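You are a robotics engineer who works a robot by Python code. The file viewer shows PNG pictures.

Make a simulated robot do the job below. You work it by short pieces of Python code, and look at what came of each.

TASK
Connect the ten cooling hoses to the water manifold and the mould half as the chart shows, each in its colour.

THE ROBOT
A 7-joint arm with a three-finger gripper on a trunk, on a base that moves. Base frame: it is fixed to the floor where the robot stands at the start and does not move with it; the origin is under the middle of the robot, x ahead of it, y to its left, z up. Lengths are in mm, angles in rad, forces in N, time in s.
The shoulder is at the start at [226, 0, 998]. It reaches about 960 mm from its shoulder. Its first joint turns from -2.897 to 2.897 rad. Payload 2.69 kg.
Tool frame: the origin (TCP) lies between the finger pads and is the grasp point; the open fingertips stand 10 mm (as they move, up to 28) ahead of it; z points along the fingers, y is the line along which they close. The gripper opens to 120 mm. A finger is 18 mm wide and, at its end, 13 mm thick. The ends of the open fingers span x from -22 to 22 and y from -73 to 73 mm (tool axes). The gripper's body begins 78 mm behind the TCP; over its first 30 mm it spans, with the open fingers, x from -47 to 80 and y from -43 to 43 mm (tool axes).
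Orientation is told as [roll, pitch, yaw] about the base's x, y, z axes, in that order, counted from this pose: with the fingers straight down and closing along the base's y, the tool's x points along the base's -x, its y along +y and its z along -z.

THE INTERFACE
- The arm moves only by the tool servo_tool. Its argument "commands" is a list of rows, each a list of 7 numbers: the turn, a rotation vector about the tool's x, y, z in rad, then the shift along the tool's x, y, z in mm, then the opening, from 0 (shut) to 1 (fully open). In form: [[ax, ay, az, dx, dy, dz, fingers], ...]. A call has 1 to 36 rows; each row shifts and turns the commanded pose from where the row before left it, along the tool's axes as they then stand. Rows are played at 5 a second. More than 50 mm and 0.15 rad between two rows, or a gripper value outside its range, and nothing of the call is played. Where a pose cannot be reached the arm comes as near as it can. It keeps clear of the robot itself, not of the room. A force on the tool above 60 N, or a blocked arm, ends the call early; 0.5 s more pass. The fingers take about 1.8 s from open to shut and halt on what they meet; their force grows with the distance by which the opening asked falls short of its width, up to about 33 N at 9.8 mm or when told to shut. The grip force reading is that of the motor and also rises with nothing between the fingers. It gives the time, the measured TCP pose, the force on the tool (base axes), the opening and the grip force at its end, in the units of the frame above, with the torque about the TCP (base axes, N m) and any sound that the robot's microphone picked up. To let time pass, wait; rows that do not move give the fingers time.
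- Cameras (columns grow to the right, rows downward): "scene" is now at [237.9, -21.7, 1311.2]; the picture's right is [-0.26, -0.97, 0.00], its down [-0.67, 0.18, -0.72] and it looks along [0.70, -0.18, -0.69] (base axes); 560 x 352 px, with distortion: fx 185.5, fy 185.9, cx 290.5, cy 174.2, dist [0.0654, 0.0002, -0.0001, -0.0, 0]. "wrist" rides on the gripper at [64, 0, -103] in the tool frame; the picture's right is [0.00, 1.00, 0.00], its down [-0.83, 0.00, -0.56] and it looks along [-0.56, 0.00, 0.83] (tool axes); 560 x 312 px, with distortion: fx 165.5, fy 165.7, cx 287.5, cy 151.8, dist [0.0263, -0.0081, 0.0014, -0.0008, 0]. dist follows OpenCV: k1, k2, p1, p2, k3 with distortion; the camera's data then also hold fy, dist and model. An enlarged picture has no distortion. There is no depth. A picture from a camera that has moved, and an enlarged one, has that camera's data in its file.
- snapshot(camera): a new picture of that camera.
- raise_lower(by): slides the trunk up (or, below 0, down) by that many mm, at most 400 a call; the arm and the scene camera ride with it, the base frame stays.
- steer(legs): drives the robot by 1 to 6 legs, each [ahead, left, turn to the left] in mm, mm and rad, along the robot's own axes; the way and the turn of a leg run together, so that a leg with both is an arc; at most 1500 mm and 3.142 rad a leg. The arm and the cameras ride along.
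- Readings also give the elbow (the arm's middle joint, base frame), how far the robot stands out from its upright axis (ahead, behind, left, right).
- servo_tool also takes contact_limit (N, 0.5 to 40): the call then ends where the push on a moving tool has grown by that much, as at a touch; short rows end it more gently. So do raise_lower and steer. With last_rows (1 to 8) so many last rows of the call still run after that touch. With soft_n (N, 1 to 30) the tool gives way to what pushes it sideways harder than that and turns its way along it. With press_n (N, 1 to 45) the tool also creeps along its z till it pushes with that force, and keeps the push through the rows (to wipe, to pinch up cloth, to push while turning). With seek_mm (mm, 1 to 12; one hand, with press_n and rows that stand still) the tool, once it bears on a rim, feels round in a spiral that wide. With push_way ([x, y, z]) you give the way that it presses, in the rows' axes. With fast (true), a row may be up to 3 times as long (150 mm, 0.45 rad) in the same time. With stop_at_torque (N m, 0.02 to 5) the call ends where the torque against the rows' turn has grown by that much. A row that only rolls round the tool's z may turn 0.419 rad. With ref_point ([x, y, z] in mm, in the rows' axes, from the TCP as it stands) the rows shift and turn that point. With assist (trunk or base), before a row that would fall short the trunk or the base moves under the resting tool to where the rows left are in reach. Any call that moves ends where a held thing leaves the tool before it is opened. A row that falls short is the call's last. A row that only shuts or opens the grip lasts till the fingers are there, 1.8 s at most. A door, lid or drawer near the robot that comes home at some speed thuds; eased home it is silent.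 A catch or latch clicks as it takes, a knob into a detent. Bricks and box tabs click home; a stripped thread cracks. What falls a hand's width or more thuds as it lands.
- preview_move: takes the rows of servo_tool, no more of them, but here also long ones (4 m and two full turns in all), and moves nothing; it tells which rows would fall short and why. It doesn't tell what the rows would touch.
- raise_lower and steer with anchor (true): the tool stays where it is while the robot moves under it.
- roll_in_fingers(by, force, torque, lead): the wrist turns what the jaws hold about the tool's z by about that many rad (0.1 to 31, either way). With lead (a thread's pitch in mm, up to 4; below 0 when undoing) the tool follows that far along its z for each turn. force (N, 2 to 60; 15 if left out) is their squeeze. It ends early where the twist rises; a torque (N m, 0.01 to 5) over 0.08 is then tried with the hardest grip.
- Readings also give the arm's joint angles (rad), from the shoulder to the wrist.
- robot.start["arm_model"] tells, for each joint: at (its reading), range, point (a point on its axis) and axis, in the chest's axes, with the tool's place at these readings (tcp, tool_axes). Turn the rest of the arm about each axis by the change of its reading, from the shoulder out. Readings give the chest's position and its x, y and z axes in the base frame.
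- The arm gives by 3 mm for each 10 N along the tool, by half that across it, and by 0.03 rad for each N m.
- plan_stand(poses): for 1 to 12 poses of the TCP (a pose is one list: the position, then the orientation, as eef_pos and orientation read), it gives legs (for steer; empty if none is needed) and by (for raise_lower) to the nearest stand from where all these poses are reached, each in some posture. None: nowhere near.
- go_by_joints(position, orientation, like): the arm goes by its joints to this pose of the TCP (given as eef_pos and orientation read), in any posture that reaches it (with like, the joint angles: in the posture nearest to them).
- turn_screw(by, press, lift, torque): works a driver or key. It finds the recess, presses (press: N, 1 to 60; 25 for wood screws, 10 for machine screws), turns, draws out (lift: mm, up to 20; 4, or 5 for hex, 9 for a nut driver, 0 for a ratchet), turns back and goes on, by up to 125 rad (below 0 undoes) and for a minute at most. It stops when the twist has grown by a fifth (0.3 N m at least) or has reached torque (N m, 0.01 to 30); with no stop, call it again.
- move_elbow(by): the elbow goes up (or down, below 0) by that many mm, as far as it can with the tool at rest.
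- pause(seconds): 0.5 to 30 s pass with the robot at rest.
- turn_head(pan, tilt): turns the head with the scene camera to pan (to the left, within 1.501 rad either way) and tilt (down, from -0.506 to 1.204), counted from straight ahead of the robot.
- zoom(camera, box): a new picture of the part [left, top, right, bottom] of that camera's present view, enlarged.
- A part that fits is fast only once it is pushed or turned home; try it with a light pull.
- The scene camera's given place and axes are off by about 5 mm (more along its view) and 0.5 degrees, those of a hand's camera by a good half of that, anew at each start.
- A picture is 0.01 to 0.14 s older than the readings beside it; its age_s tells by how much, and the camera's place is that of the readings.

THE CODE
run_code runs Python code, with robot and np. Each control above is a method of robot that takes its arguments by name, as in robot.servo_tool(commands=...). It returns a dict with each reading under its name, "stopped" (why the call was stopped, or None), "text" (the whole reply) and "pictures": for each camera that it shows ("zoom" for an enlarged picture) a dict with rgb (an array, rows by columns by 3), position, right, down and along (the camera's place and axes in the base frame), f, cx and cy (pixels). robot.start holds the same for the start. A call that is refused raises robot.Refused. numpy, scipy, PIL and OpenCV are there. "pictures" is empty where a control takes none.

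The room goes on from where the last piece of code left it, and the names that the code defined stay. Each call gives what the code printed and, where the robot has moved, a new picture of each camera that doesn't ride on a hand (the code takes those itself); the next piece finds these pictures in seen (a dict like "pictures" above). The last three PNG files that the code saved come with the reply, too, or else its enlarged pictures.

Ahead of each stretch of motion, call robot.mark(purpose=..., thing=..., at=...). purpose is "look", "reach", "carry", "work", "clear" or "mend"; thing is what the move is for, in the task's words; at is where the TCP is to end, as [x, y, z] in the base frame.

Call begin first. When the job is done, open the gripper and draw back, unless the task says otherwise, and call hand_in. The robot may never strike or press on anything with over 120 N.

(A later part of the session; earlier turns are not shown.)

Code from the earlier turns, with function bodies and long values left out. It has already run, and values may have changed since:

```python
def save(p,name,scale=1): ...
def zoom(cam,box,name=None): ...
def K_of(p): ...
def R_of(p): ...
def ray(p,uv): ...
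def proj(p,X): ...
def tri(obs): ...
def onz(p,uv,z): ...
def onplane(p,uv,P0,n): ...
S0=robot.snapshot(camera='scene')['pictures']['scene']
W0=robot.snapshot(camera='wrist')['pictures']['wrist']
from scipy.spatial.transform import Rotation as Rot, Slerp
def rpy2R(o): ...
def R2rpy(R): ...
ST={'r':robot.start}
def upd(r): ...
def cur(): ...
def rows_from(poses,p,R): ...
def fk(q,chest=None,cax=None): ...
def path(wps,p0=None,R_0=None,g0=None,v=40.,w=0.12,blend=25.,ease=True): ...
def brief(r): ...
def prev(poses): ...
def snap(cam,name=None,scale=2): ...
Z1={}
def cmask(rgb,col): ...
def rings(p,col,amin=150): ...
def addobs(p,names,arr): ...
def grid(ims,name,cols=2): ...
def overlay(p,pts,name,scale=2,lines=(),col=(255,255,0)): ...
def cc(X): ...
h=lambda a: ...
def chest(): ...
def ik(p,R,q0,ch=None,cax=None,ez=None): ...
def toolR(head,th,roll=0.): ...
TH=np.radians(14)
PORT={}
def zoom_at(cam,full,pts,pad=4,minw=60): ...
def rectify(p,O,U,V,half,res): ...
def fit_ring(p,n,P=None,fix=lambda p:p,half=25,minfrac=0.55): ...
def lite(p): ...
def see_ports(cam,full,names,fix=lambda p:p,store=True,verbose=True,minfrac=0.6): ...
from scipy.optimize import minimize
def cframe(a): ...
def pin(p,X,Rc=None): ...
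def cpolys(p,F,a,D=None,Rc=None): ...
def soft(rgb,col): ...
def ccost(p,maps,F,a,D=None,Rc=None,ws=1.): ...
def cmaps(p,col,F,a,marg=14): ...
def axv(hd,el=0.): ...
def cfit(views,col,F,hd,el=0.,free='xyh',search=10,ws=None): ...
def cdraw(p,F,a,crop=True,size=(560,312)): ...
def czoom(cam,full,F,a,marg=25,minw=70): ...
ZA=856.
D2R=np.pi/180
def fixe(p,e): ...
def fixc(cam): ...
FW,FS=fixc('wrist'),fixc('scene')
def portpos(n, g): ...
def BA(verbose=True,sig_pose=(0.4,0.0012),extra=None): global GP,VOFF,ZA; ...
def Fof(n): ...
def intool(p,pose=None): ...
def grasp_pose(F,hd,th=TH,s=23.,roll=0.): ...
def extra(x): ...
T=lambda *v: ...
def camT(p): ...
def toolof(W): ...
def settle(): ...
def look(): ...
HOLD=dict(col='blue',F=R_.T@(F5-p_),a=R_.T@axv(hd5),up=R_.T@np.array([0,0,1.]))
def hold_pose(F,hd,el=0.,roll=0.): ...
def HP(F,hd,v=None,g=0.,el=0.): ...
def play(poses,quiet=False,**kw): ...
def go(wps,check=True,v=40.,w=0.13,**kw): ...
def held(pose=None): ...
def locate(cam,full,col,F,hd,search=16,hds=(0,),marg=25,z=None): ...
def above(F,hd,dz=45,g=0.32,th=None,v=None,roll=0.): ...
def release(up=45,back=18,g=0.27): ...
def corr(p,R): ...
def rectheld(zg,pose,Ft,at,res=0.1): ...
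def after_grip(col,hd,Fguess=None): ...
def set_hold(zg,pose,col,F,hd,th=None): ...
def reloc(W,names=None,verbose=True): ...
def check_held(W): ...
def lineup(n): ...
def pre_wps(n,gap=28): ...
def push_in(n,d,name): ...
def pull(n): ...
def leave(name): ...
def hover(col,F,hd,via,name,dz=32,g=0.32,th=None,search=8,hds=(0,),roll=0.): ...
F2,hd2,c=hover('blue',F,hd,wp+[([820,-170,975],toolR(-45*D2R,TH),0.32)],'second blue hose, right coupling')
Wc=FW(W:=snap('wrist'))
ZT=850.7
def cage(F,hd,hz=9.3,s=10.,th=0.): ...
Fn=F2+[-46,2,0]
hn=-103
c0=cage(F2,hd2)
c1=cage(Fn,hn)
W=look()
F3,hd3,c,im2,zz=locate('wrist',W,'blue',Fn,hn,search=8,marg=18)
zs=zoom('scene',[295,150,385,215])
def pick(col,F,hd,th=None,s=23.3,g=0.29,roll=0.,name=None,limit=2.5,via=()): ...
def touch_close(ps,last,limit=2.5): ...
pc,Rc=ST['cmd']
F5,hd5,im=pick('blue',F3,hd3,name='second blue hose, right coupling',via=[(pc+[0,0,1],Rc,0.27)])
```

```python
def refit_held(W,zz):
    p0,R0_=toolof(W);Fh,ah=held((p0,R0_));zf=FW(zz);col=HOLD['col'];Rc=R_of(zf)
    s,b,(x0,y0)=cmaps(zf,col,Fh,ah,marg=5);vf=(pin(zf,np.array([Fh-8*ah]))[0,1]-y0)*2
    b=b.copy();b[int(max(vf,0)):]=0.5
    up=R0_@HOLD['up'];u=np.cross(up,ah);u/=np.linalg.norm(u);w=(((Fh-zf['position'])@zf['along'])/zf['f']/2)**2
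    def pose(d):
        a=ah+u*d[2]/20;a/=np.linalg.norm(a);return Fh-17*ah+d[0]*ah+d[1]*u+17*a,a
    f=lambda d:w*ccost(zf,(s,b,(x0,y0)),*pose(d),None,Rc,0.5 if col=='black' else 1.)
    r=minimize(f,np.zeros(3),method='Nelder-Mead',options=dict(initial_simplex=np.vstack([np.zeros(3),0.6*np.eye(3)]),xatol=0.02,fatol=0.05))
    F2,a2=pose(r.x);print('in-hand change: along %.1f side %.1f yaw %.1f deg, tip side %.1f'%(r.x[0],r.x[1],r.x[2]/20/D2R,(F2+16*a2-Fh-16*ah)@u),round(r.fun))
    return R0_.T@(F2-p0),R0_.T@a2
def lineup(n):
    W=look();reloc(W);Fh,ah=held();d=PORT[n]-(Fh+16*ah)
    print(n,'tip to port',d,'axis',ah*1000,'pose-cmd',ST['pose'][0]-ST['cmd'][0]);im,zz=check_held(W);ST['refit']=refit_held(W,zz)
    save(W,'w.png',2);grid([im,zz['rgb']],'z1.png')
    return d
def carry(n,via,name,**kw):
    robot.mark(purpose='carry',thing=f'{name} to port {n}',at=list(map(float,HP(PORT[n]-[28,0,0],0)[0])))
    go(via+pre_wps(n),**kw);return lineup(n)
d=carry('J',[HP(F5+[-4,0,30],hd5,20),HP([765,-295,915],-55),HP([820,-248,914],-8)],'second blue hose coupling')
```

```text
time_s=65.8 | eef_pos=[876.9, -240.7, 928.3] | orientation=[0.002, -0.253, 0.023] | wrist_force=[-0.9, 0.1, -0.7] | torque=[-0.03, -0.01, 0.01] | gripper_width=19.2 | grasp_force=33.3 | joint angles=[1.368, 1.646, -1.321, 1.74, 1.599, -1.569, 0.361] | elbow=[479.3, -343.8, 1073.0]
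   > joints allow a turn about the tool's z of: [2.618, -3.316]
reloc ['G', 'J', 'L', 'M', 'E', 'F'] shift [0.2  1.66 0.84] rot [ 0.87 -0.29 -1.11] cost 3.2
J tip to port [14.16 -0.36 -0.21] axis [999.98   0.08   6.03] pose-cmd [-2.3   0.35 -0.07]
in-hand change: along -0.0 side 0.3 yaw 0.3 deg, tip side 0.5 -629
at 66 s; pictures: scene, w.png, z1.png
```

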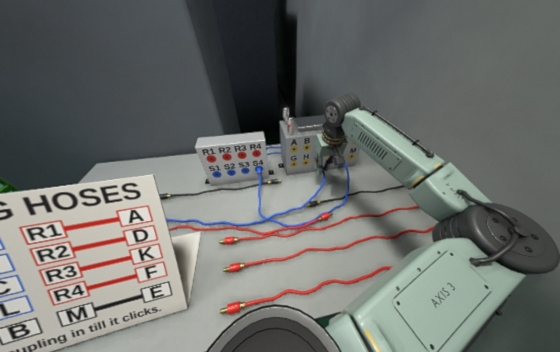

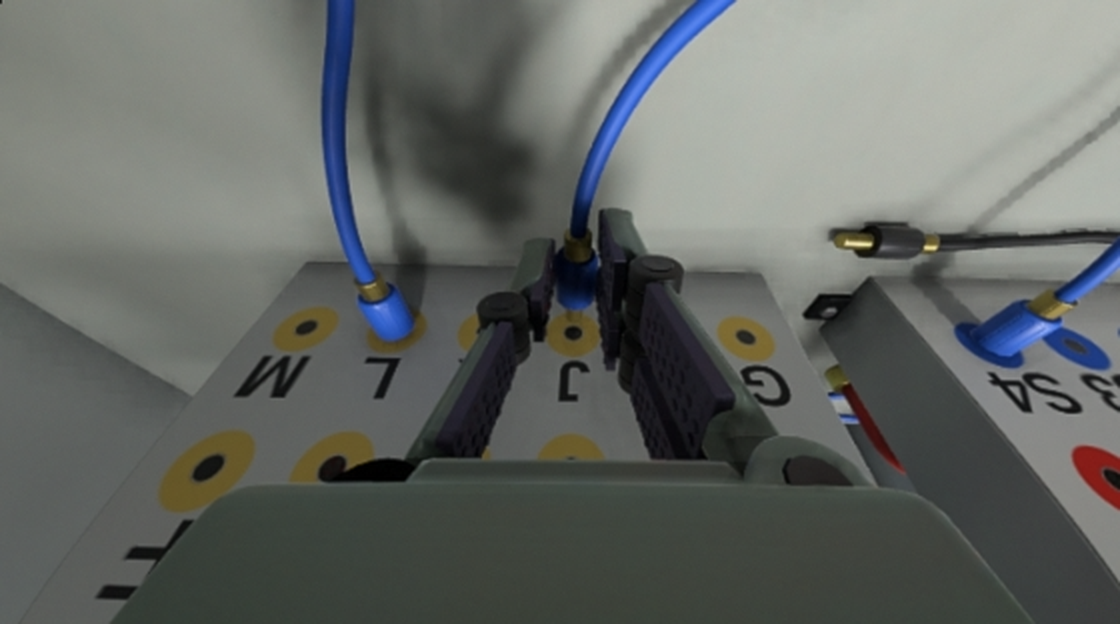

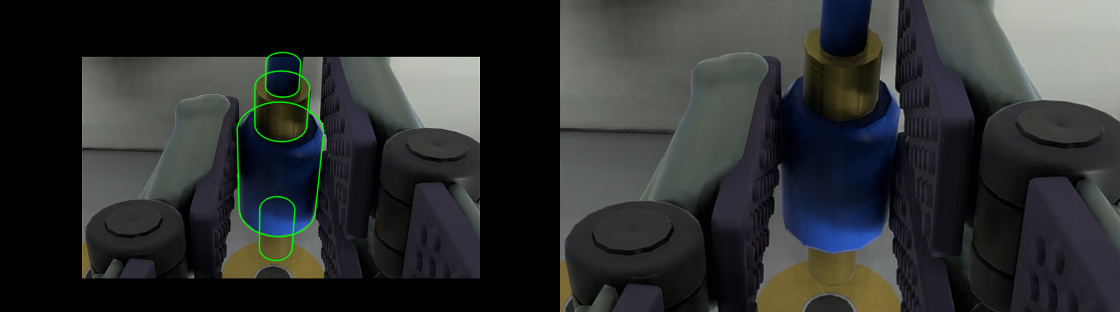

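```python
zred=zoom('wrist',[395,165,470,245],'z2.png')
d[1]-=0.3
ok=push_in('J',d,'blue coupling');print(ok)
S5=snap('scene');z=zoom('scene',[150,130,420,260]);save(z,'z1.png',2)
```

```text
time_s=69.4 | eef_pos=[908.7, -240.3, 929.1] | orientation=[0.0, -0.231, 0.027] | wrist_force=[-15.6, 1.9, -2.6] | torque=[0.03, 0.38, 0.05] | gripper_width=19.2 | grasp_force=32.9 | joint angles=[1.271, 1.662, -1.344, 1.606, 1.599, -1.576, 0.321] | elbow=[518.4, -332.3, 1073.8]
   > joints allow a turn about the tool's z of: [2.618, -3.316]
   > heard: snap
pull force [10.19, 0.43, -3.07] gap [-0.41 -0.04  0.08] []
True
at 70 s; pictures: scene, z2.png, z1.png
```

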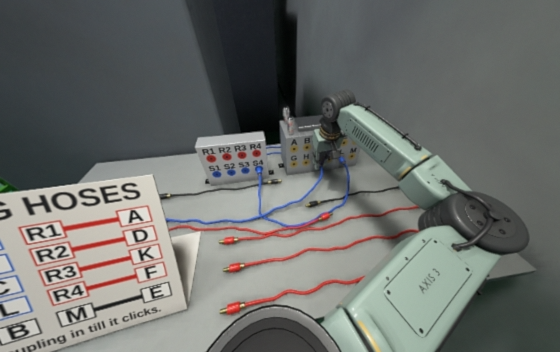

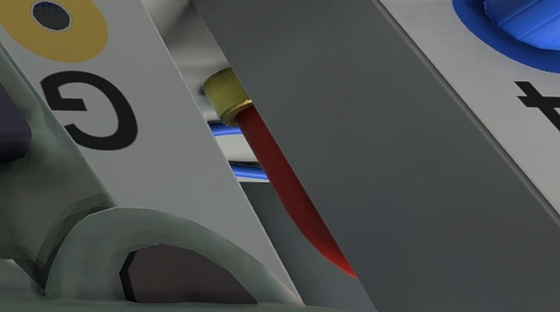

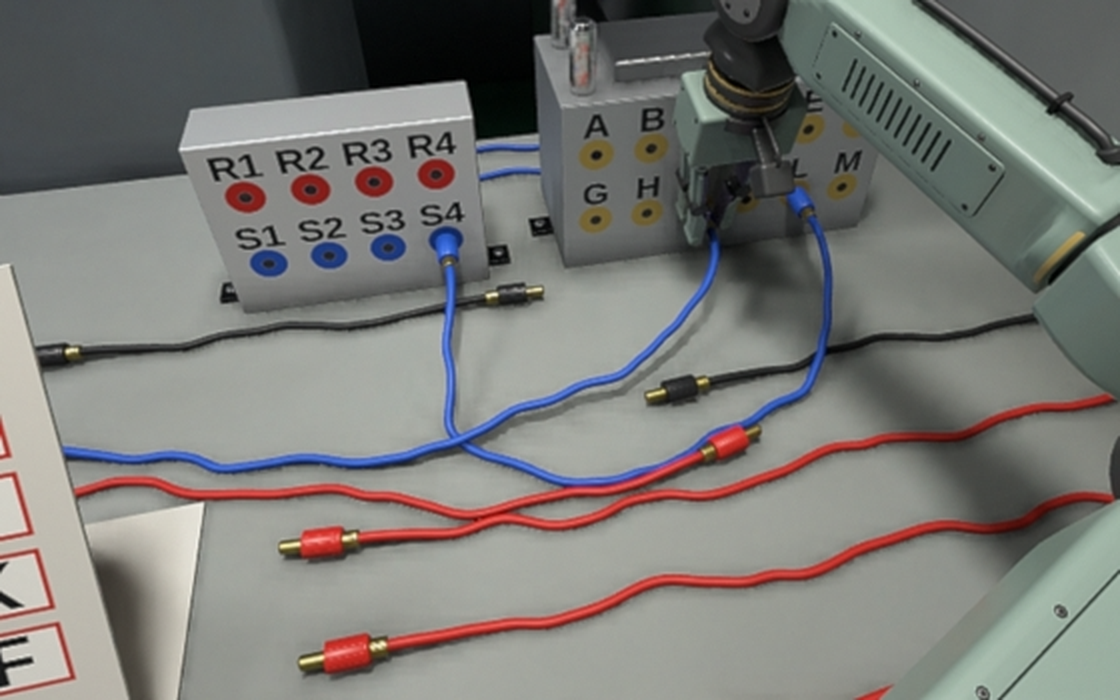

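```python
print(onz(FS(z),h((72,353)),ZA),onz(FS(z),h((50,353)),ZA),onz(FW(Z1['w_a']),(222,253),ZA))
wp=leave('blue coupling in port J')
F=np.array([913,350,ZA]);hd=88
F2,hd2,c=hover('black',F,hd,wp+[([840,-60,990],toolR(30*D2R,TH),0.32),([860,200,975],toolR(80*D2R,TH),0.32)],'black hose, left coupling',search=12)
```

```text
[910.73 308.67 860.06] [914.57 326.65 860.06] [911.55 327.22 860.06]
time_s=75.1 | eef_pos=[908.7, 323.4, 918.3] | orientation=[-0.002, -0.245, 1.54] | wrist_force=[-0.1, 0.5, -0.4] | torque=[0.02, -0.01, -0.01] | gripper_width=38.3 | grasp_force=0.0 | joint angles=[0.223, 1.663, -1.393, 1.375, 1.714, -1.534, -0.367] | elbow=[734.4, -45.8, 1076.9]
   > joints allow a turn about the tool's z of: [3.491, -2.618]
pose-cmd [-4.79 -1.44  2.25] eef-cmd [-3.3   2.09  3.35]
seen [910.67 335.13 860.06] 89.2 -484
at 75 s; pictures: scene, w.png, z1.png
```

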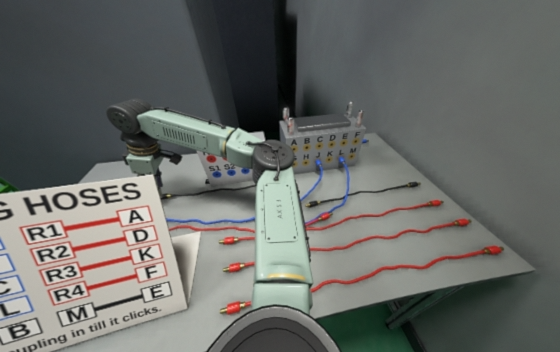

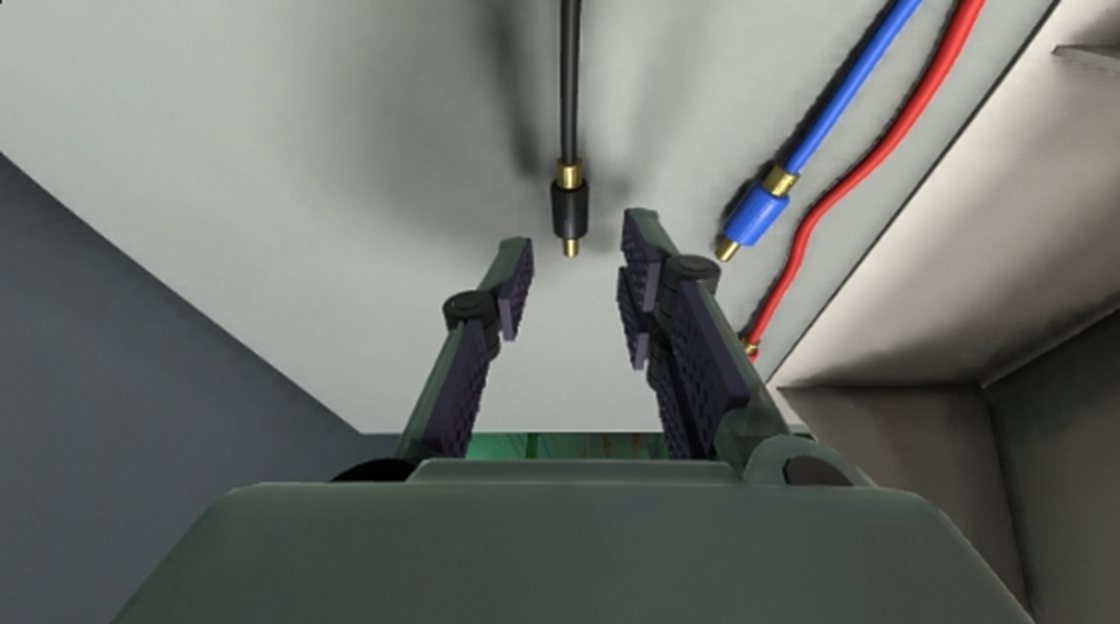

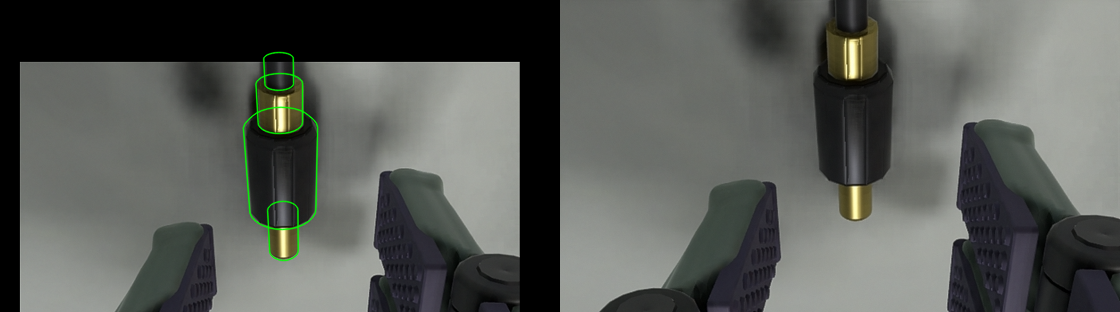

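```python
def resync():
    (pm,Rm),(pe,Re)=toolof(snap('wrist')),cur()
    ST['cmd']=((pm+pe)/2,Slerp([0,1],Rot.from_matrix([Rm,Re]))(0.5).as_matrix());return (pm[2]-pe[2])/2
def hover(col,F,hd,via,name,dz=32,g=0.32,th=None,search=8,hds=(0,),roll=0.,marg=22):
    robot.mark(purpose='reach',thing=name,at=list(map(float,above(F,hd,0,th=th,roll=roll)[0])))
    r=go(via+[above(F,hd,dz+25,g,th,roll=roll),above(F,hd,dz,g,th,20,roll=roll)])
    W=look();save(W,'w.png',2);print('pose-cmd',ST['pose'][0]-ST['cmd'][0],'eef-cmd',cur()[0]-ST['cmd'][0]);dzz=resync()
    F2,hd2,c,im2,zz=locate('wrist',W,col,F,hd,search=search,marg=marg,hds=hds,z=ZA+dzz);print('seen',F2,round(hd2,1),round(c))
    grid([im2,zz['rgb']],'z1.png');return F2,hd2,c
W=look();dzz=resync();F2,hd2,c,im2,zz=locate('wrist',W,'black',F2,hd2,search=0,marg=15,z=ZA+dzz);print(F2,hd2,c)
F5,hd5,im=pick('black',F2,hd2);grid([im2,im],'z1.png')
```

```text
[910.69 335.36 859.51] 89.0731506006555 -433.54136082144356
time_s=79.0 | eef_pos=[910.0, 309.4, 882.1] | orientation=[-0.004, -0.247, 1.558] | wrist_force=[-0.4, 0.0, 0.9] | torque=[-0.02, -0.02, 0.01] | gripper_width=18.8 | grasp_force=33.0 | joint angles=[0.264, 1.618, -1.428, 1.414, 1.688, -1.492, -0.398] | elbow=[734.6, -61.7, 1057.5]
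   > mean force: [-0.06, 0.25, -0.13]
   > joints allow a turn about the tool's z of: [3.665, -2.618]
   > a touch in row 9; it went on from row 12
held F [911.35 337.68 860.42] hd 89.2 cost -362 | tool F [-22.8    0.22  29.18] a [-969.7    -0.34  244.3 ] s 23.5 zg 23.4 | free fit [-23.12   0.21  29.81] TCP z 883.1 cmd z 882.6
at 79 s; pictures: scene, z1.png
```

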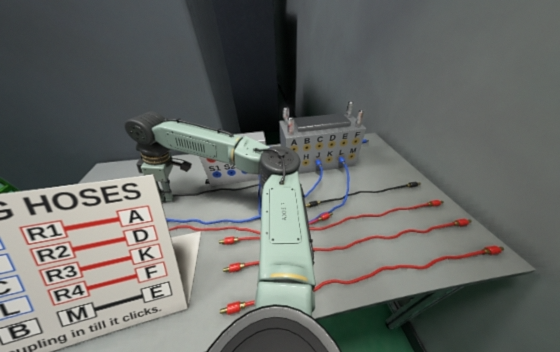

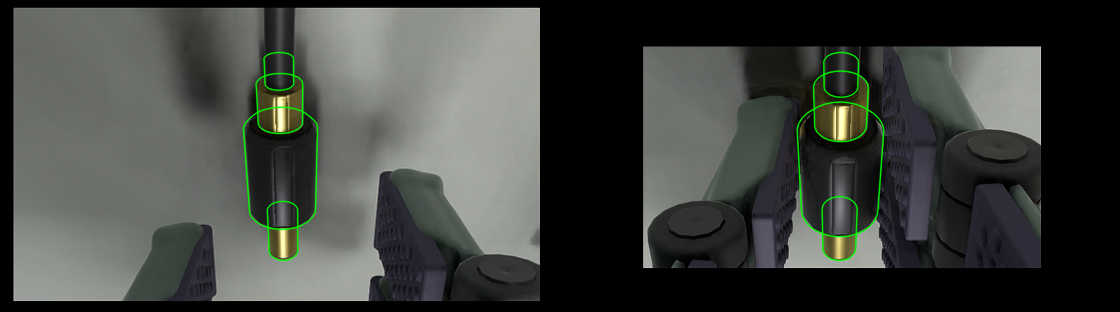

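```python
BOXES={'manifold':([936,-44,850],[1000,175,1026]),'mould':([937,-411,850],[1062,-120,1045]),'pinFL':([943,-150,1020],[965,-128,1090]),'pinFR':([943,-403,1020],[965,-381,1090]),'pinBL':([1033,-150,1020],[1056,-128,1090]),'pinBR':([1033,-403,1020],[1056,-381,1090]),'wall':([-500,-900,0],[1500,-700,2500]),'backwall':([1235,-900,0],[1500,900,2500]),'table':([470,-645,800],[1190,635,851])}
def dbox(X,b): return np.linalg.norm(np.maximum(np.maximum(np.array(b[0])-X,X-np.array(b[1])),0),axis=-1)
def dchart(X):
    a=np.array([552,851.]);b=np.array([697,1122.]);xz=X[:,[0,2]];t=np.clip((xz-a)@(b-a)/((b-a)@(b-a)),0,1)
    return np.hypot(np.linalg.norm(xz-a-t[:,None]*(b-a),axis=1),np.maximum(np.maximum(178-X[:,1],X[:,1]-630),0))
def spheres(q,ch,cax):
    p,R,pts,axs=fk(q,ch,cax);S=[]
    for t in np.linspace(0.3,1,5): S.append(('upper',pts[1]+t*(pts[3]-pts[1]),62))
    S.append(('elbow',pts[3],80))
    for t in np.linspace(0.15,1,8): S.append(('fore',pts[3]+t*(pts[5]-pts[3]),55))
    for zz_,r_ in[(-200,50),(-165,42),(-140,42)]: S.append(('wrist',p+R@[0,0,zz_],r_))
    for x in(-38,22):
        for y in(-35,35):
            for zz_ in(-86,-120): S.append(('body',p+R@[x,y,zz_],9))
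    S.append(('cam',p+R@[70,0,-112],22));return S
def clearance(poses,q0=None,ch=None,cax=None,step=2,ez=None,show=True):
    if ch is None: ch,cax=chest()
    q=np.array(ST['r']['joint angles'] if q0 is None else q0);best={};emax=0;qm=np.zeros(7)
    for p,R,*_ in list(poses[::step])+[poses[-1]]:
        q,e,pts=ik(np.array(p),R,q,ch,cax,ez);emax=max(emax,e);qm=np.maximum(qm,abs(q));S=spheres(q,ch,cax);X=np.array([s[1] for s in S]);r=np.array([s[2] for s in S])
        for n,d in [(n,dbox(X,b)-r) for n,b in BOXES.items()]+[('chart',dchart(X)-r)]:
            i=d.argmin()
            if n not in best or d[i]<best[n][0]: best[n]=(round(float(d[i])),S[i][0])
    if show: print('ik err',round(emax,1),'max|q|',qm,{k:v for k,v in best.items() if v[0]<70})
    return q
wps=[HP(F5+[-3,5,30],hd5,20),HP([895,365,1040],65,el=18),HP([870,330,1205],20,el=38)]
ps=path(wps,*ST['cmd']);clearance(ps);prev(ps)
```

```text
ik err 0.0 max|q| [0.44 2.14 1.42 1.84 1.72 1.51 1.22] {'manifold': (26, 'cam'), 'chart': (55, 'cam')}
every row is in reach
at 79 s; pictures: scene
```

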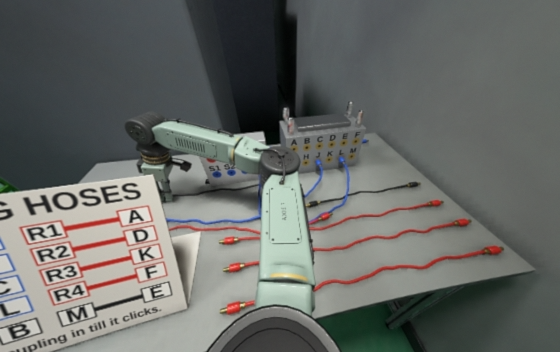

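```python
robot.mark(purpose='carry',thing='black hose coupling to mould port H',at=list(map(float,HP(PORT['H']-[28,0,0],0)[0])))
r=go(wps,v=36)
W=look();save(W,'w.png',2);S5=snap('scene','s.png')
```

```text
time_s=82.2 | eef_pos=[834.9, 315.2, 1206.1] | orientation=[0.001, -0.911, 0.348] | wrist_force=[-0.8, 0.0, -0.8] | torque=[0.0, -0.01, -0.01] | gripper_width=18.8 | grasp_force=33.0 | joint angles=[0.335, 2.005, -1.011, 1.838, 1.281, -1.658, 1.18] | elbow=[687.0, -74.3, 1202.4]
   > joints allow a turn about the tool's z of: [1.92, -4.189]
at 82 s; pictures: scene, w.png, s.png
```

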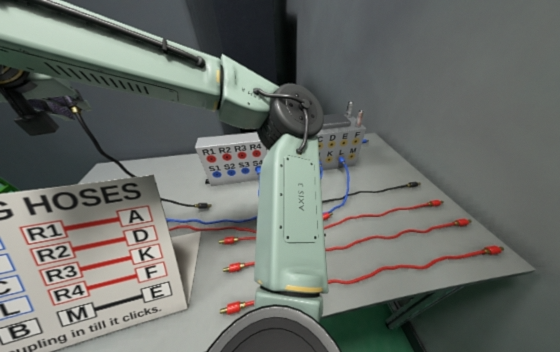

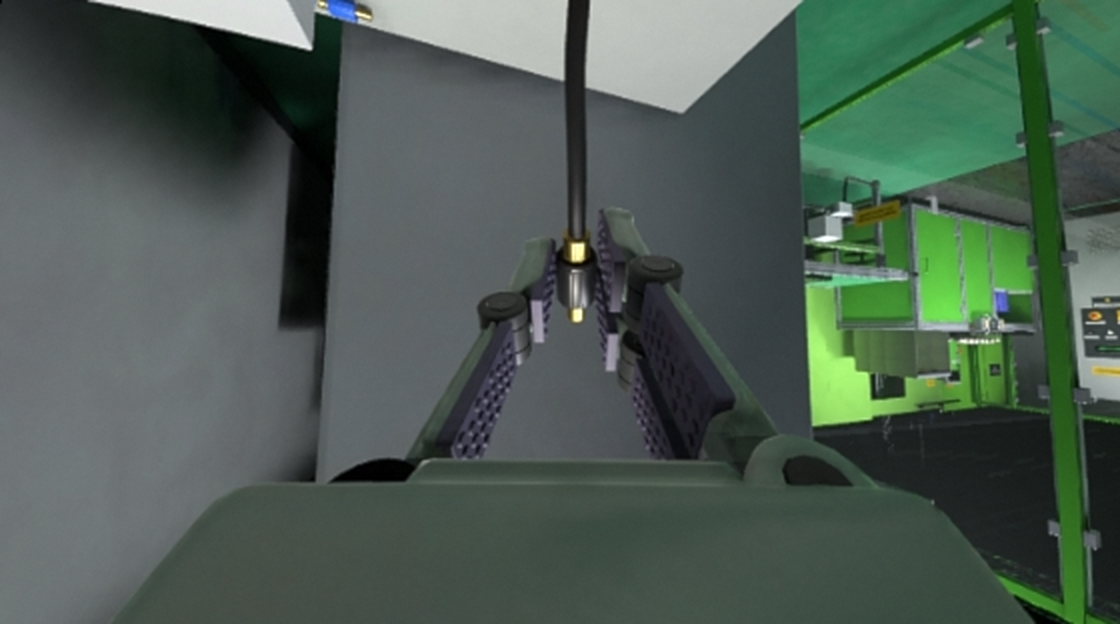

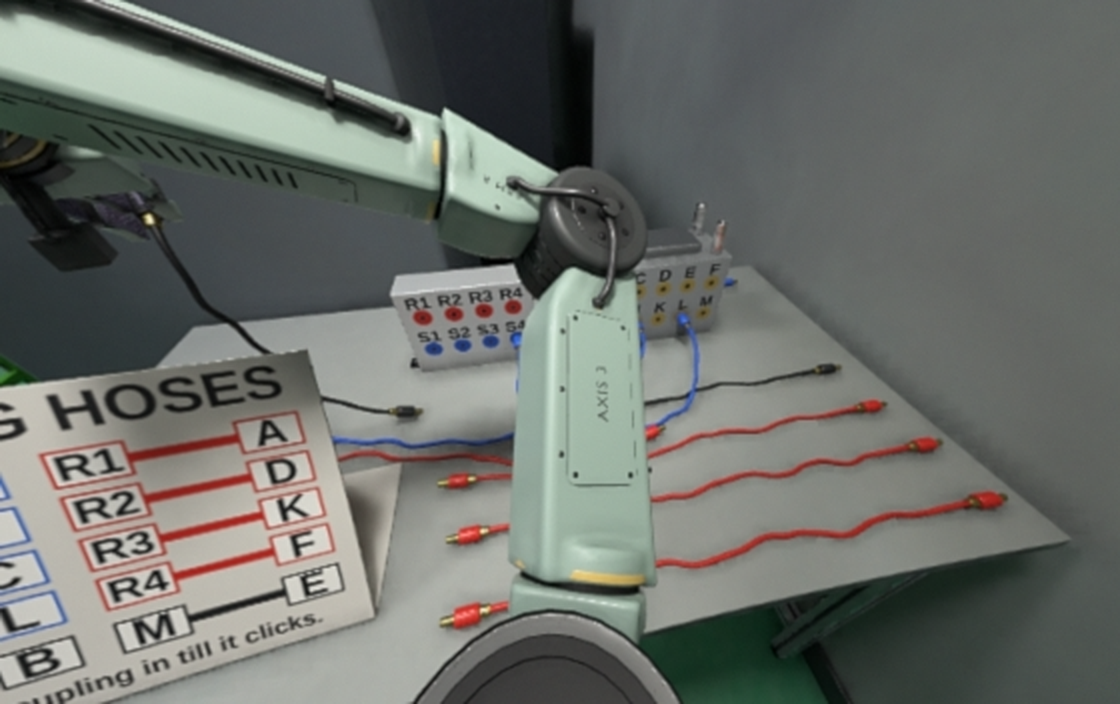

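```python
via=[HP([905,130,1240],-25,el=38),HP([895,-60,1130],-45,el=18),HP([875,-175,975],-25)]
ps=path(via+pre_wps('H'),*ST['cmd']);clearance(ps)
d=carry('H',via,'black hose coupling',v=36)
```

```text
ik err 0.7 max|q| [1.3  2.16 1.21 1.9  1.55 2.01 1.64] {'mould': (32, 'body'), 'pinFL': (39, 'body')}
time_s=87.2 | eef_pos=[879.5, -192.2, 927.9] | orientation=[-0.003, -0.248, -0.001] | wrist_force=[-0.5, 0.3, 0.2] | torque=[-0.01, -0.04, 0.01] | gripper_width=18.8 | grasp_force=32.9 | joint angles=[1.309, 1.621, -1.306, 1.815, 1.562, -1.6, 0.511] | elbow=[505.3, -335.1, 1068.5]
   > joints allow a turn about the tool's z of: [2.443, -3.491]
reloc ['S4', 'R4', 'H', 'K', 'L', 'M', 'D', 'E', 'F'] shift [-1.8  -0.66 -0.27] rot [0.79 0.79 0.16] cost 2.8
H tip to port [12.65  0.34  1.02] axis [1000.     -0.27    0.76] pose-cmd [-0.67 -0.39 -1.05]
in-hand change: along 0.2 side 0.6 yaw 1.2 deg, tip side 1.3 -426
at 87 s; pictures: scene, w.png, z1.png
```

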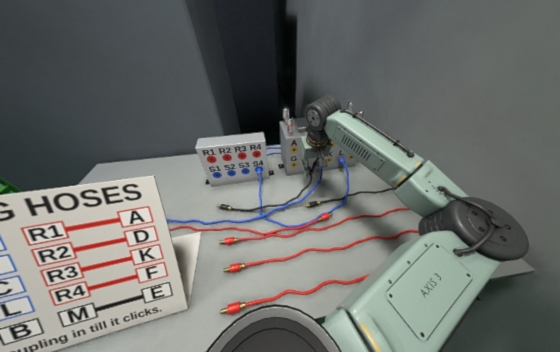

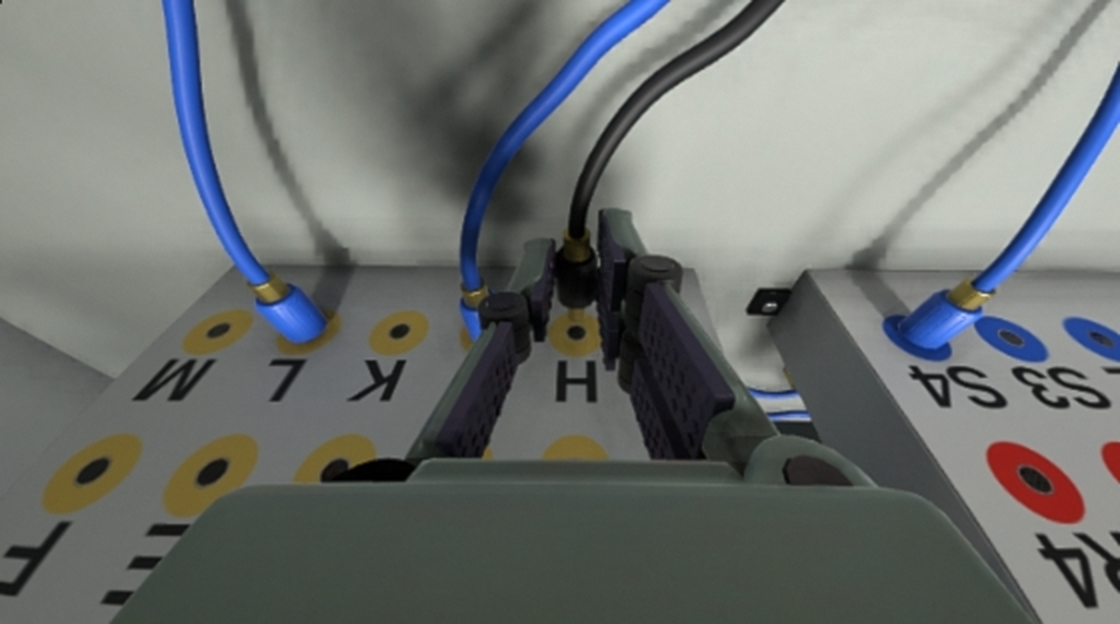

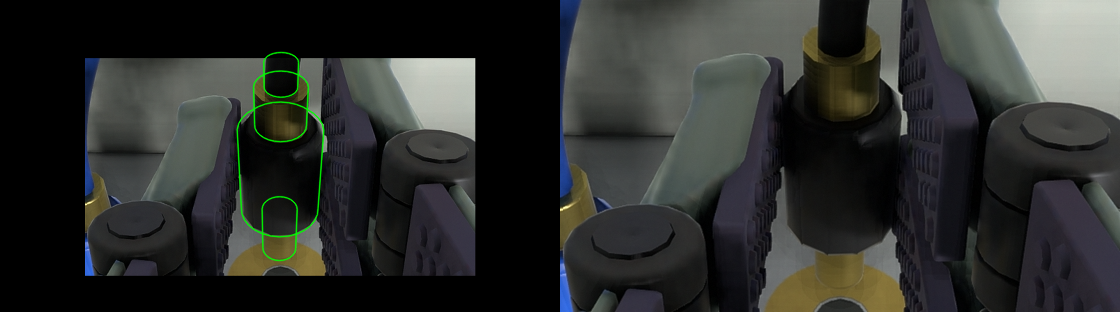

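```python
ok=push_in('H',d,'black coupling');print(ok)
S5=snap('scene');zo=zoom('scene',[150,130,420,260]);save(zo,'z1.png',2)
g=onz(FS(S5),(224,207),ZA);F,hd,c,im,_=locate('scene',S5,'black',g+[3,12,0],75,hds=(-15,0,15));print(g,F,hd,c);grid([im],'z2.png')
```

```text
time_s=90.6 | eef_pos=[909.0, -192.9, 929.8] | orientation=[0.0, -0.231, 0.002] | wrist_force=[-17.6, 1.4, 0.1] | torque=[-0.02, 0.38, 0.15] | gripper_width=18.8 | grasp_force=33.0 | joint angles=[1.223, 1.644, -1.325, 1.689, 1.569, -1.602, 0.471] | elbow=[529.4, -322.8, 1072.6]
   > joints allow a turn about the tool's z of: [2.443, -3.316]
   > heard: snap
pull force [9.29, -0.48, -1.6] gap [ 0.16 -0.1   0.7 ] []
True
[817.87 120.23 860.06] [819.62 125.42 860.06] 66.45059753495381 -221.46160510680193
at 92 s; pictures: scene, z1.png, z2.png
```

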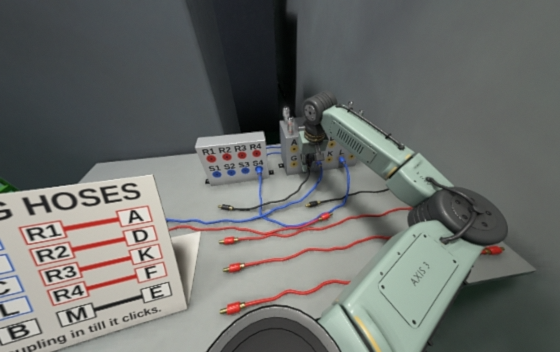

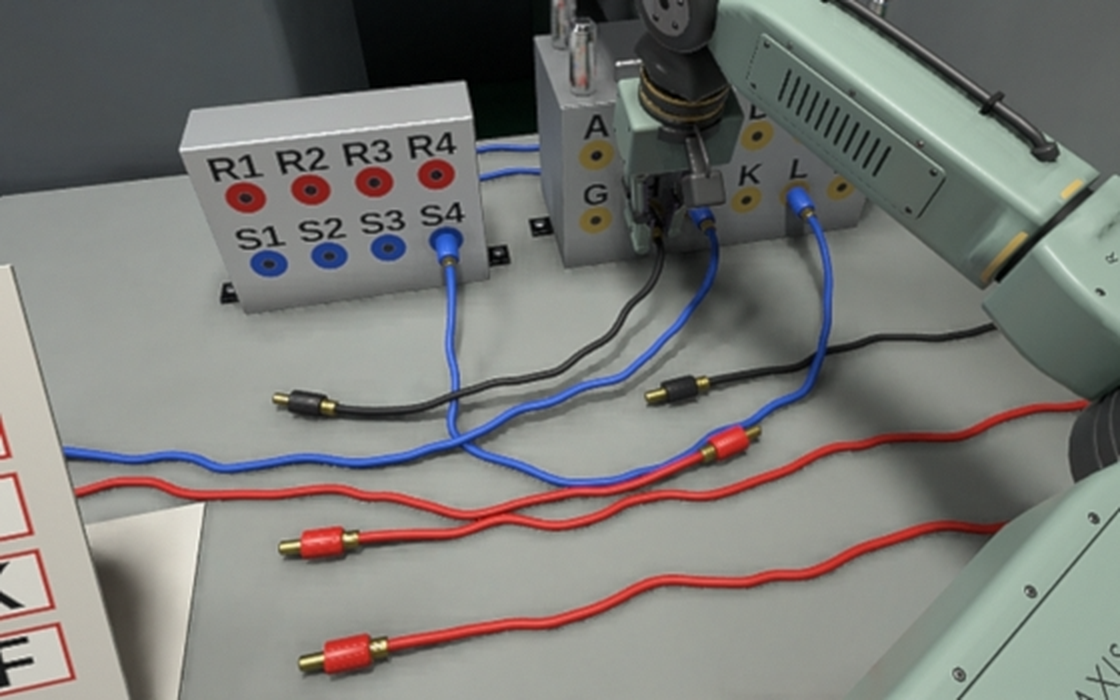

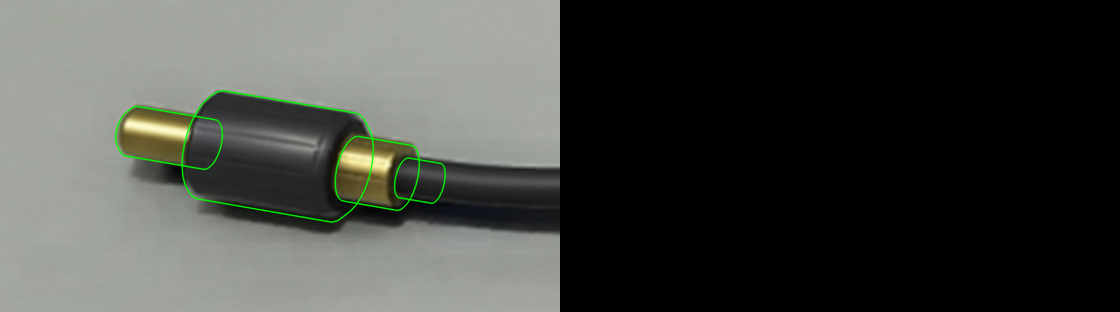

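```python
wp=leave('black coupling in port H')
F2,hd2,c=hover('black',F,hd,wp+[([840,-40,975],toolR(35*D2R,TH),0.32)],'black hose, other coupling')
```

```text
time_s=95.2 | eef_pos=[808.6, 98.7, 915.5] | orientation=[0.003, -0.247, 1.158] | wrist_force=[0.9, 0.4, 0.7] | torque=[0.0, 0.0, -0.02] | gripper_width=37.5 | grasp_force=0.1 | joint angles=[0.909, 1.581, -1.276, 2.082, 1.721, -1.576, 0.033] | elbow=[627.6, -261.4, 1047.1]
   > joints allow a turn about the tool's z of: [3.142, -2.967]
pose-cmd [ 0.04 -1.05 -0.07] eef-cmd [ 0.45 -0.4   0.55]
seen [821.1  124.38 859.75] 67.1 -331
at 95 s; pictures: scene, w.png, z1.png
```

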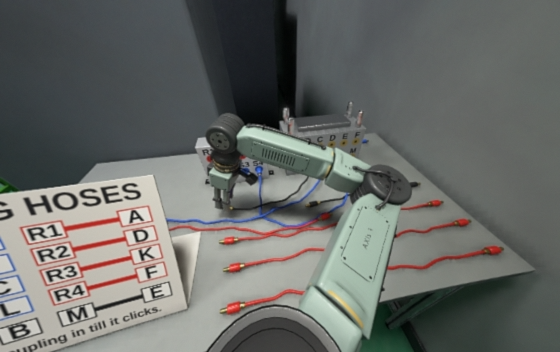

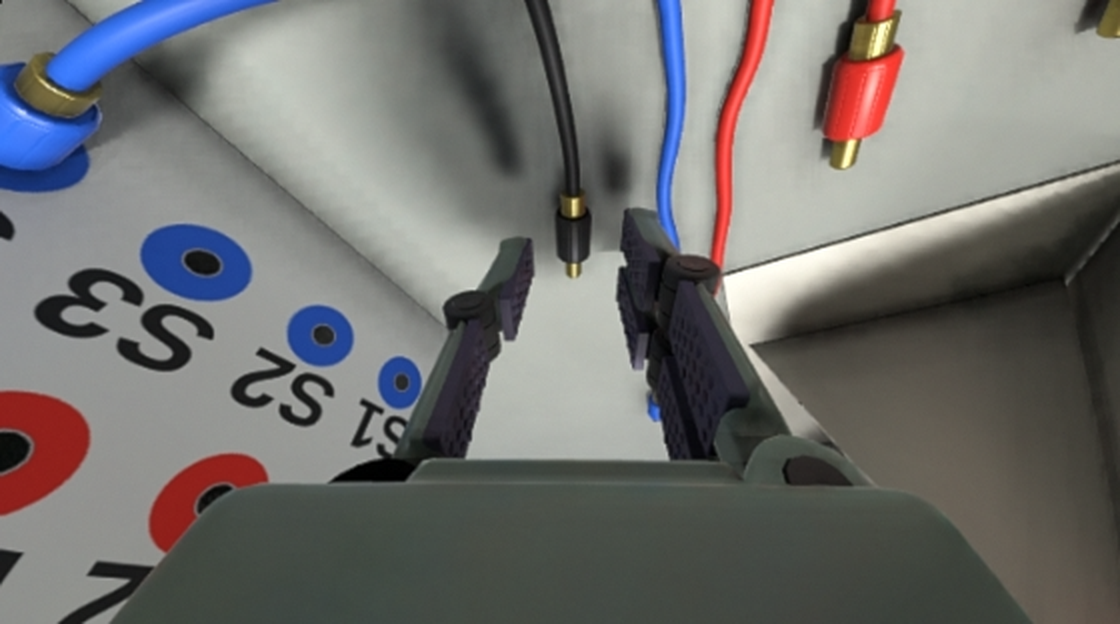

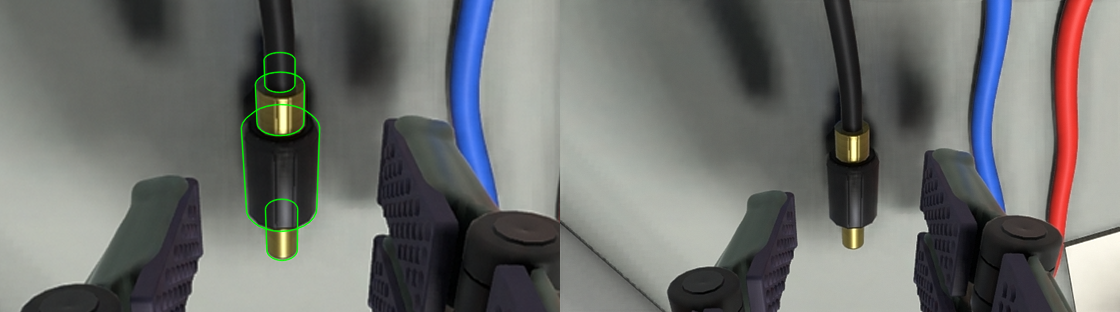

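```python
def good_grip():
    r=ST['r'];a=HOLD['a'];s_=HOLD['F'][0]/a[0]
    return 18.2<r['gripper_width']<19.8 and 21.5<s_<26.5 and abs(r['eef_pos'][2]-882.8)<2.8 and abs(a[1])<0.05
F5,hd5,im=pick('black',F2,hd2);grid([im],'z2.png')
if good_grip():
    d=carry('B',[HP(F5+[0,-4,30],hd5,20),HP([825,20,965],35),HP([820,-150,990],0)],'black hose coupling')
```

```text
time_s=99.3 | eef_pos=[808.2, 99.2, 884.0] | orientation=[0.001, -0.249, 1.168] | wrist_force=[1.2, -0.2, 4.5] | torque=[0.05, -0.03, 0.0] | gripper_width=18.9 | grasp_force=33.2 | joint angles=[0.923, 1.534, -1.344, 2.103, 1.653, -1.536, 0.016] | elbow=[619.7, -264.6, 1033.8]
   > mean force: [-0.03, -0.38, 0.36]
   > joints allow a turn about the tool's z of: [2.967, -2.967]
   > a touch in row 9; it went on from row 12
held F [818.81 122.8  861.73] hd 67.6 cost -328 | tool F [-21.33   0.79  28.88] a [-969.25   11.81  245.81] s 22.0 zg 23.5 | free fit [-23.15   0.45  32.46] TCP z 884.5 cmd z 884.2
time_s=103.7 | eef_pos=[880.6, -193.1, 997.2] | orientation=[0.004, -0.25, -0.014] | wrist_force=[0.2, -0.2, -1.2] | torque=[0.01, 0.02, 0.04] | gripper_width=18.9 | grasp_force=32.7 | joint angles=[1.272, 1.716, -1.194, 1.724, 1.662, -1.696, 0.503] | elbow=[515.1, -326.3, 1097.8]
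   > joints allow a turn about the tool's z of: [2.443, -3.491]
reloc ['S4', 'R4', 'J', 'K', 'L', 'M', 'B', 'D', 'E', 'F'] shift [-0.43 -0.12 -0.02] rot [ 0.49 -0.1   1.53] cost 2.6
B tip to port [13.64 -0.32  1.7 ] axis [1000.     -0.6     1.29] pose-cmd [-1.67  0.32 -1.76]
in-hand change: along 0.4 side 0.7 yaw 1.6 deg, tip side 1.6 -430
at 104 s; pictures: scene, z2.png, w.png, z1.png
```

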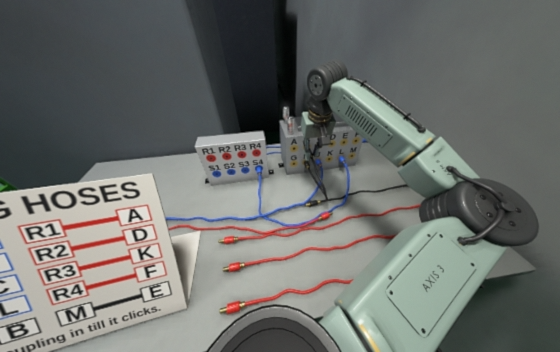

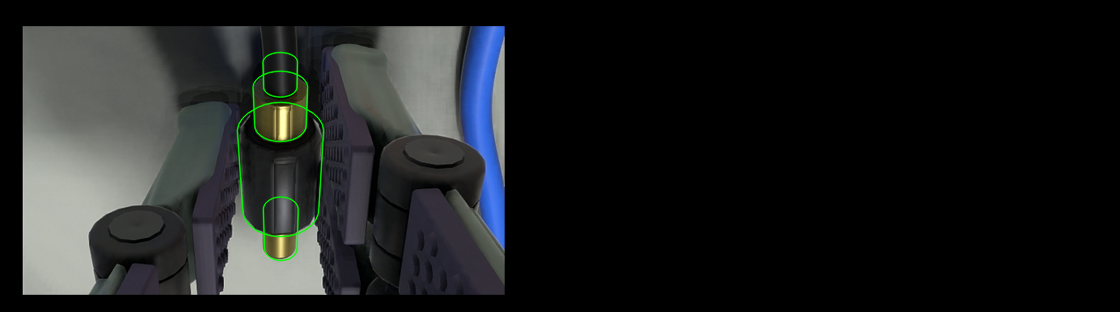

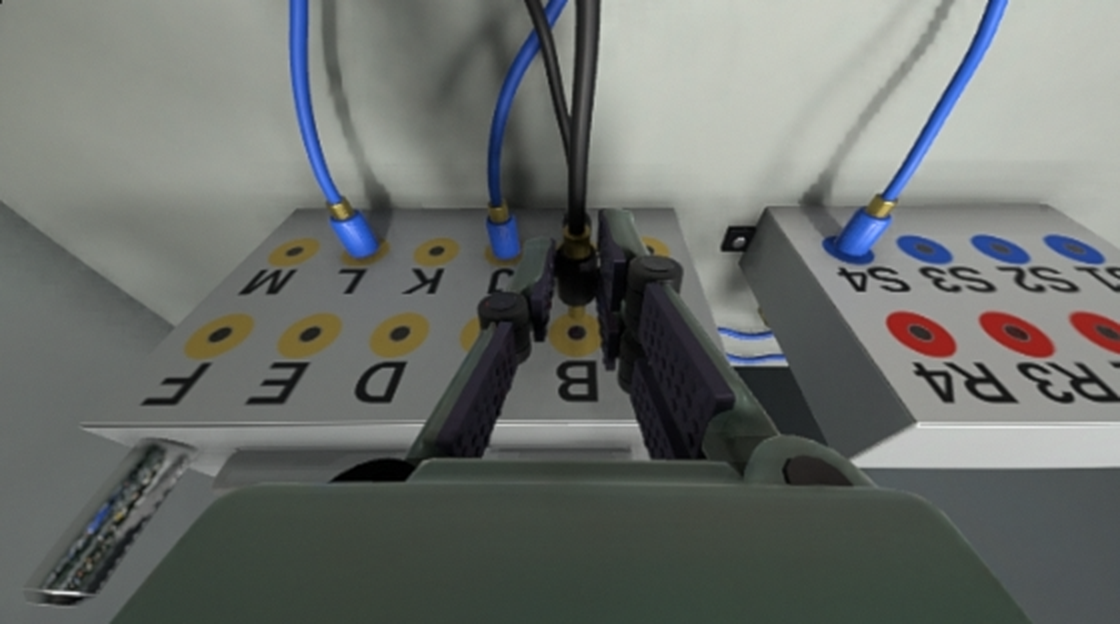

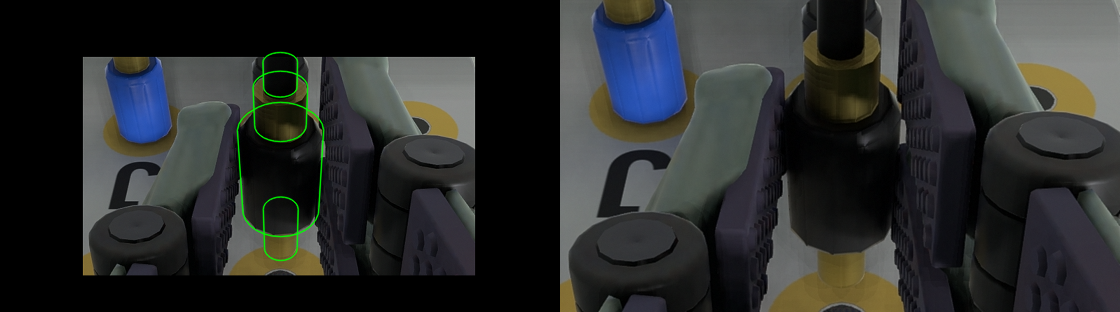

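```python
ok=push_in('B',d,'black coupling');print(ok)
S5=snap('scene');zo=zoom('scene',[150,130,420,260]);save(zo,'z1.png',2)
```

```text
time_s=107.0 | eef_pos=[909.5, -193.2, 1000.8] | orientation=[0.004, -0.228, -0.007] | wrist_force=[-21.1, 1.9, 1.5] | torque=[0.06, 0.48, 0.23] | gripper_width=18.9 | grasp_force=32.0 | joint angles=[1.187, 1.74, -1.227, 1.592, 1.658, -1.702, 0.45] | elbow=[542.0, -314.1, 1103.6]
   > joints allow a turn about the tool's z of: [2.618, -3.316]
   > heard: snap
pull force [4.77, 1.68, -0.68] gap [ 1.18 -0.39 -0.92] []
True
at 108 s; pictures: scene, z1.png
```

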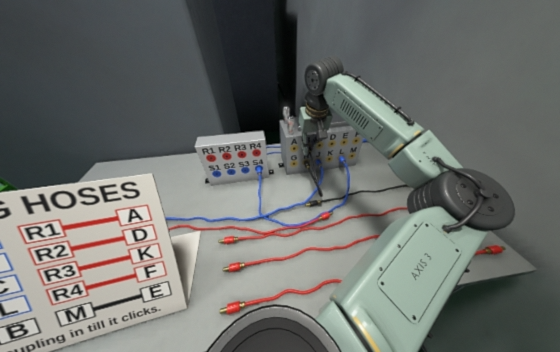

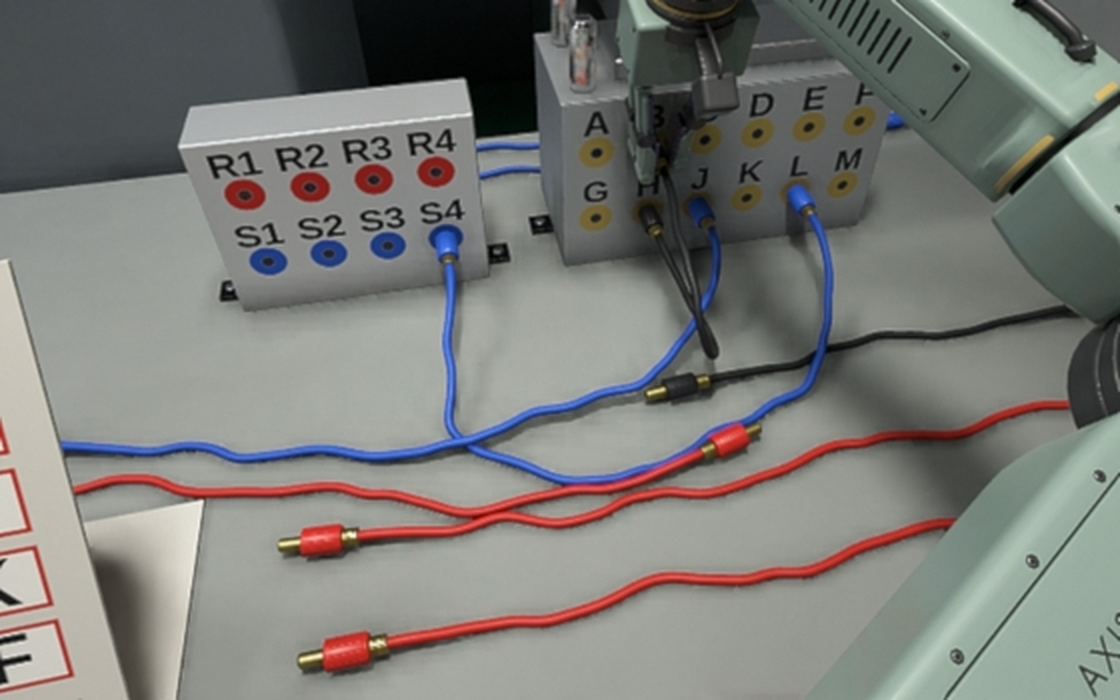

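```python
wp=leave('black coupling in port B')
robot.mark(purpose='reach',thing='second blue hose, left coupling',at=[815,305,883])
r=go(wp+[([845,-60,1050],toolR(20*D2R,TH),0.32),([835,90,1010],toolR(60*D2R,TH),0.32)])
W=look();save(W,'w.png',2);Wb=W
robot.mark(purpose='look',thing='room between trunk and table',at=list(map(float,cur()[0])))
r=upd(robot.turn_head(pan=-0.2,tilt=1.2));Sd=snap('scene','s.png')
for uv in [(760,535),(850,690)]: print('wall',onz(FS(S0),h(uv),0))
for uv in [(160,0),(250,140)]: print('wall',onz(FW(W0),h(uv),0))
print('leg',onz(FS(S0),h((738,547)),0),onz(FW(W0),h((282,152)),0),'edge',onz(FS(S0),h((600,464)),851),onz(FS(S0),h((922,384)),851))
```

```text
time_s=111.6 | eef_pos=[833.4, 91.2, 1009.5] | orientation=[-0.004, -0.249, 1.051] | wrist_force=[0.3, -0.7, -0.2] | torque=[-0.02, -0.04, 0.0] | gripper_width=38.0 | grasp_force=0.1 | joint angles=[0.857, 1.726, -1.126, 1.901, 1.854, -1.686, 0.08] | elbow=[633.5, -245.0, 1100.0]
   > joints allow a turn about the tool's z of: [3.142, -3.142]
wall [ 536.94 -710.45    0.  ]
wall [ 174.37 -702.42    0.  ]
wall [ 180.04 -737.22    0.  ]
wall [ 495.53 -679.67    0.  ]
leg [ 522.51 -620.59    0.  ] [ 527.43 -601.27    0.  ] edge [ 470.65 -110.4   851.  ] [ 476.22 -638.38  851.  ]
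at 113 s; pictures: scene, w.png, s.png
```

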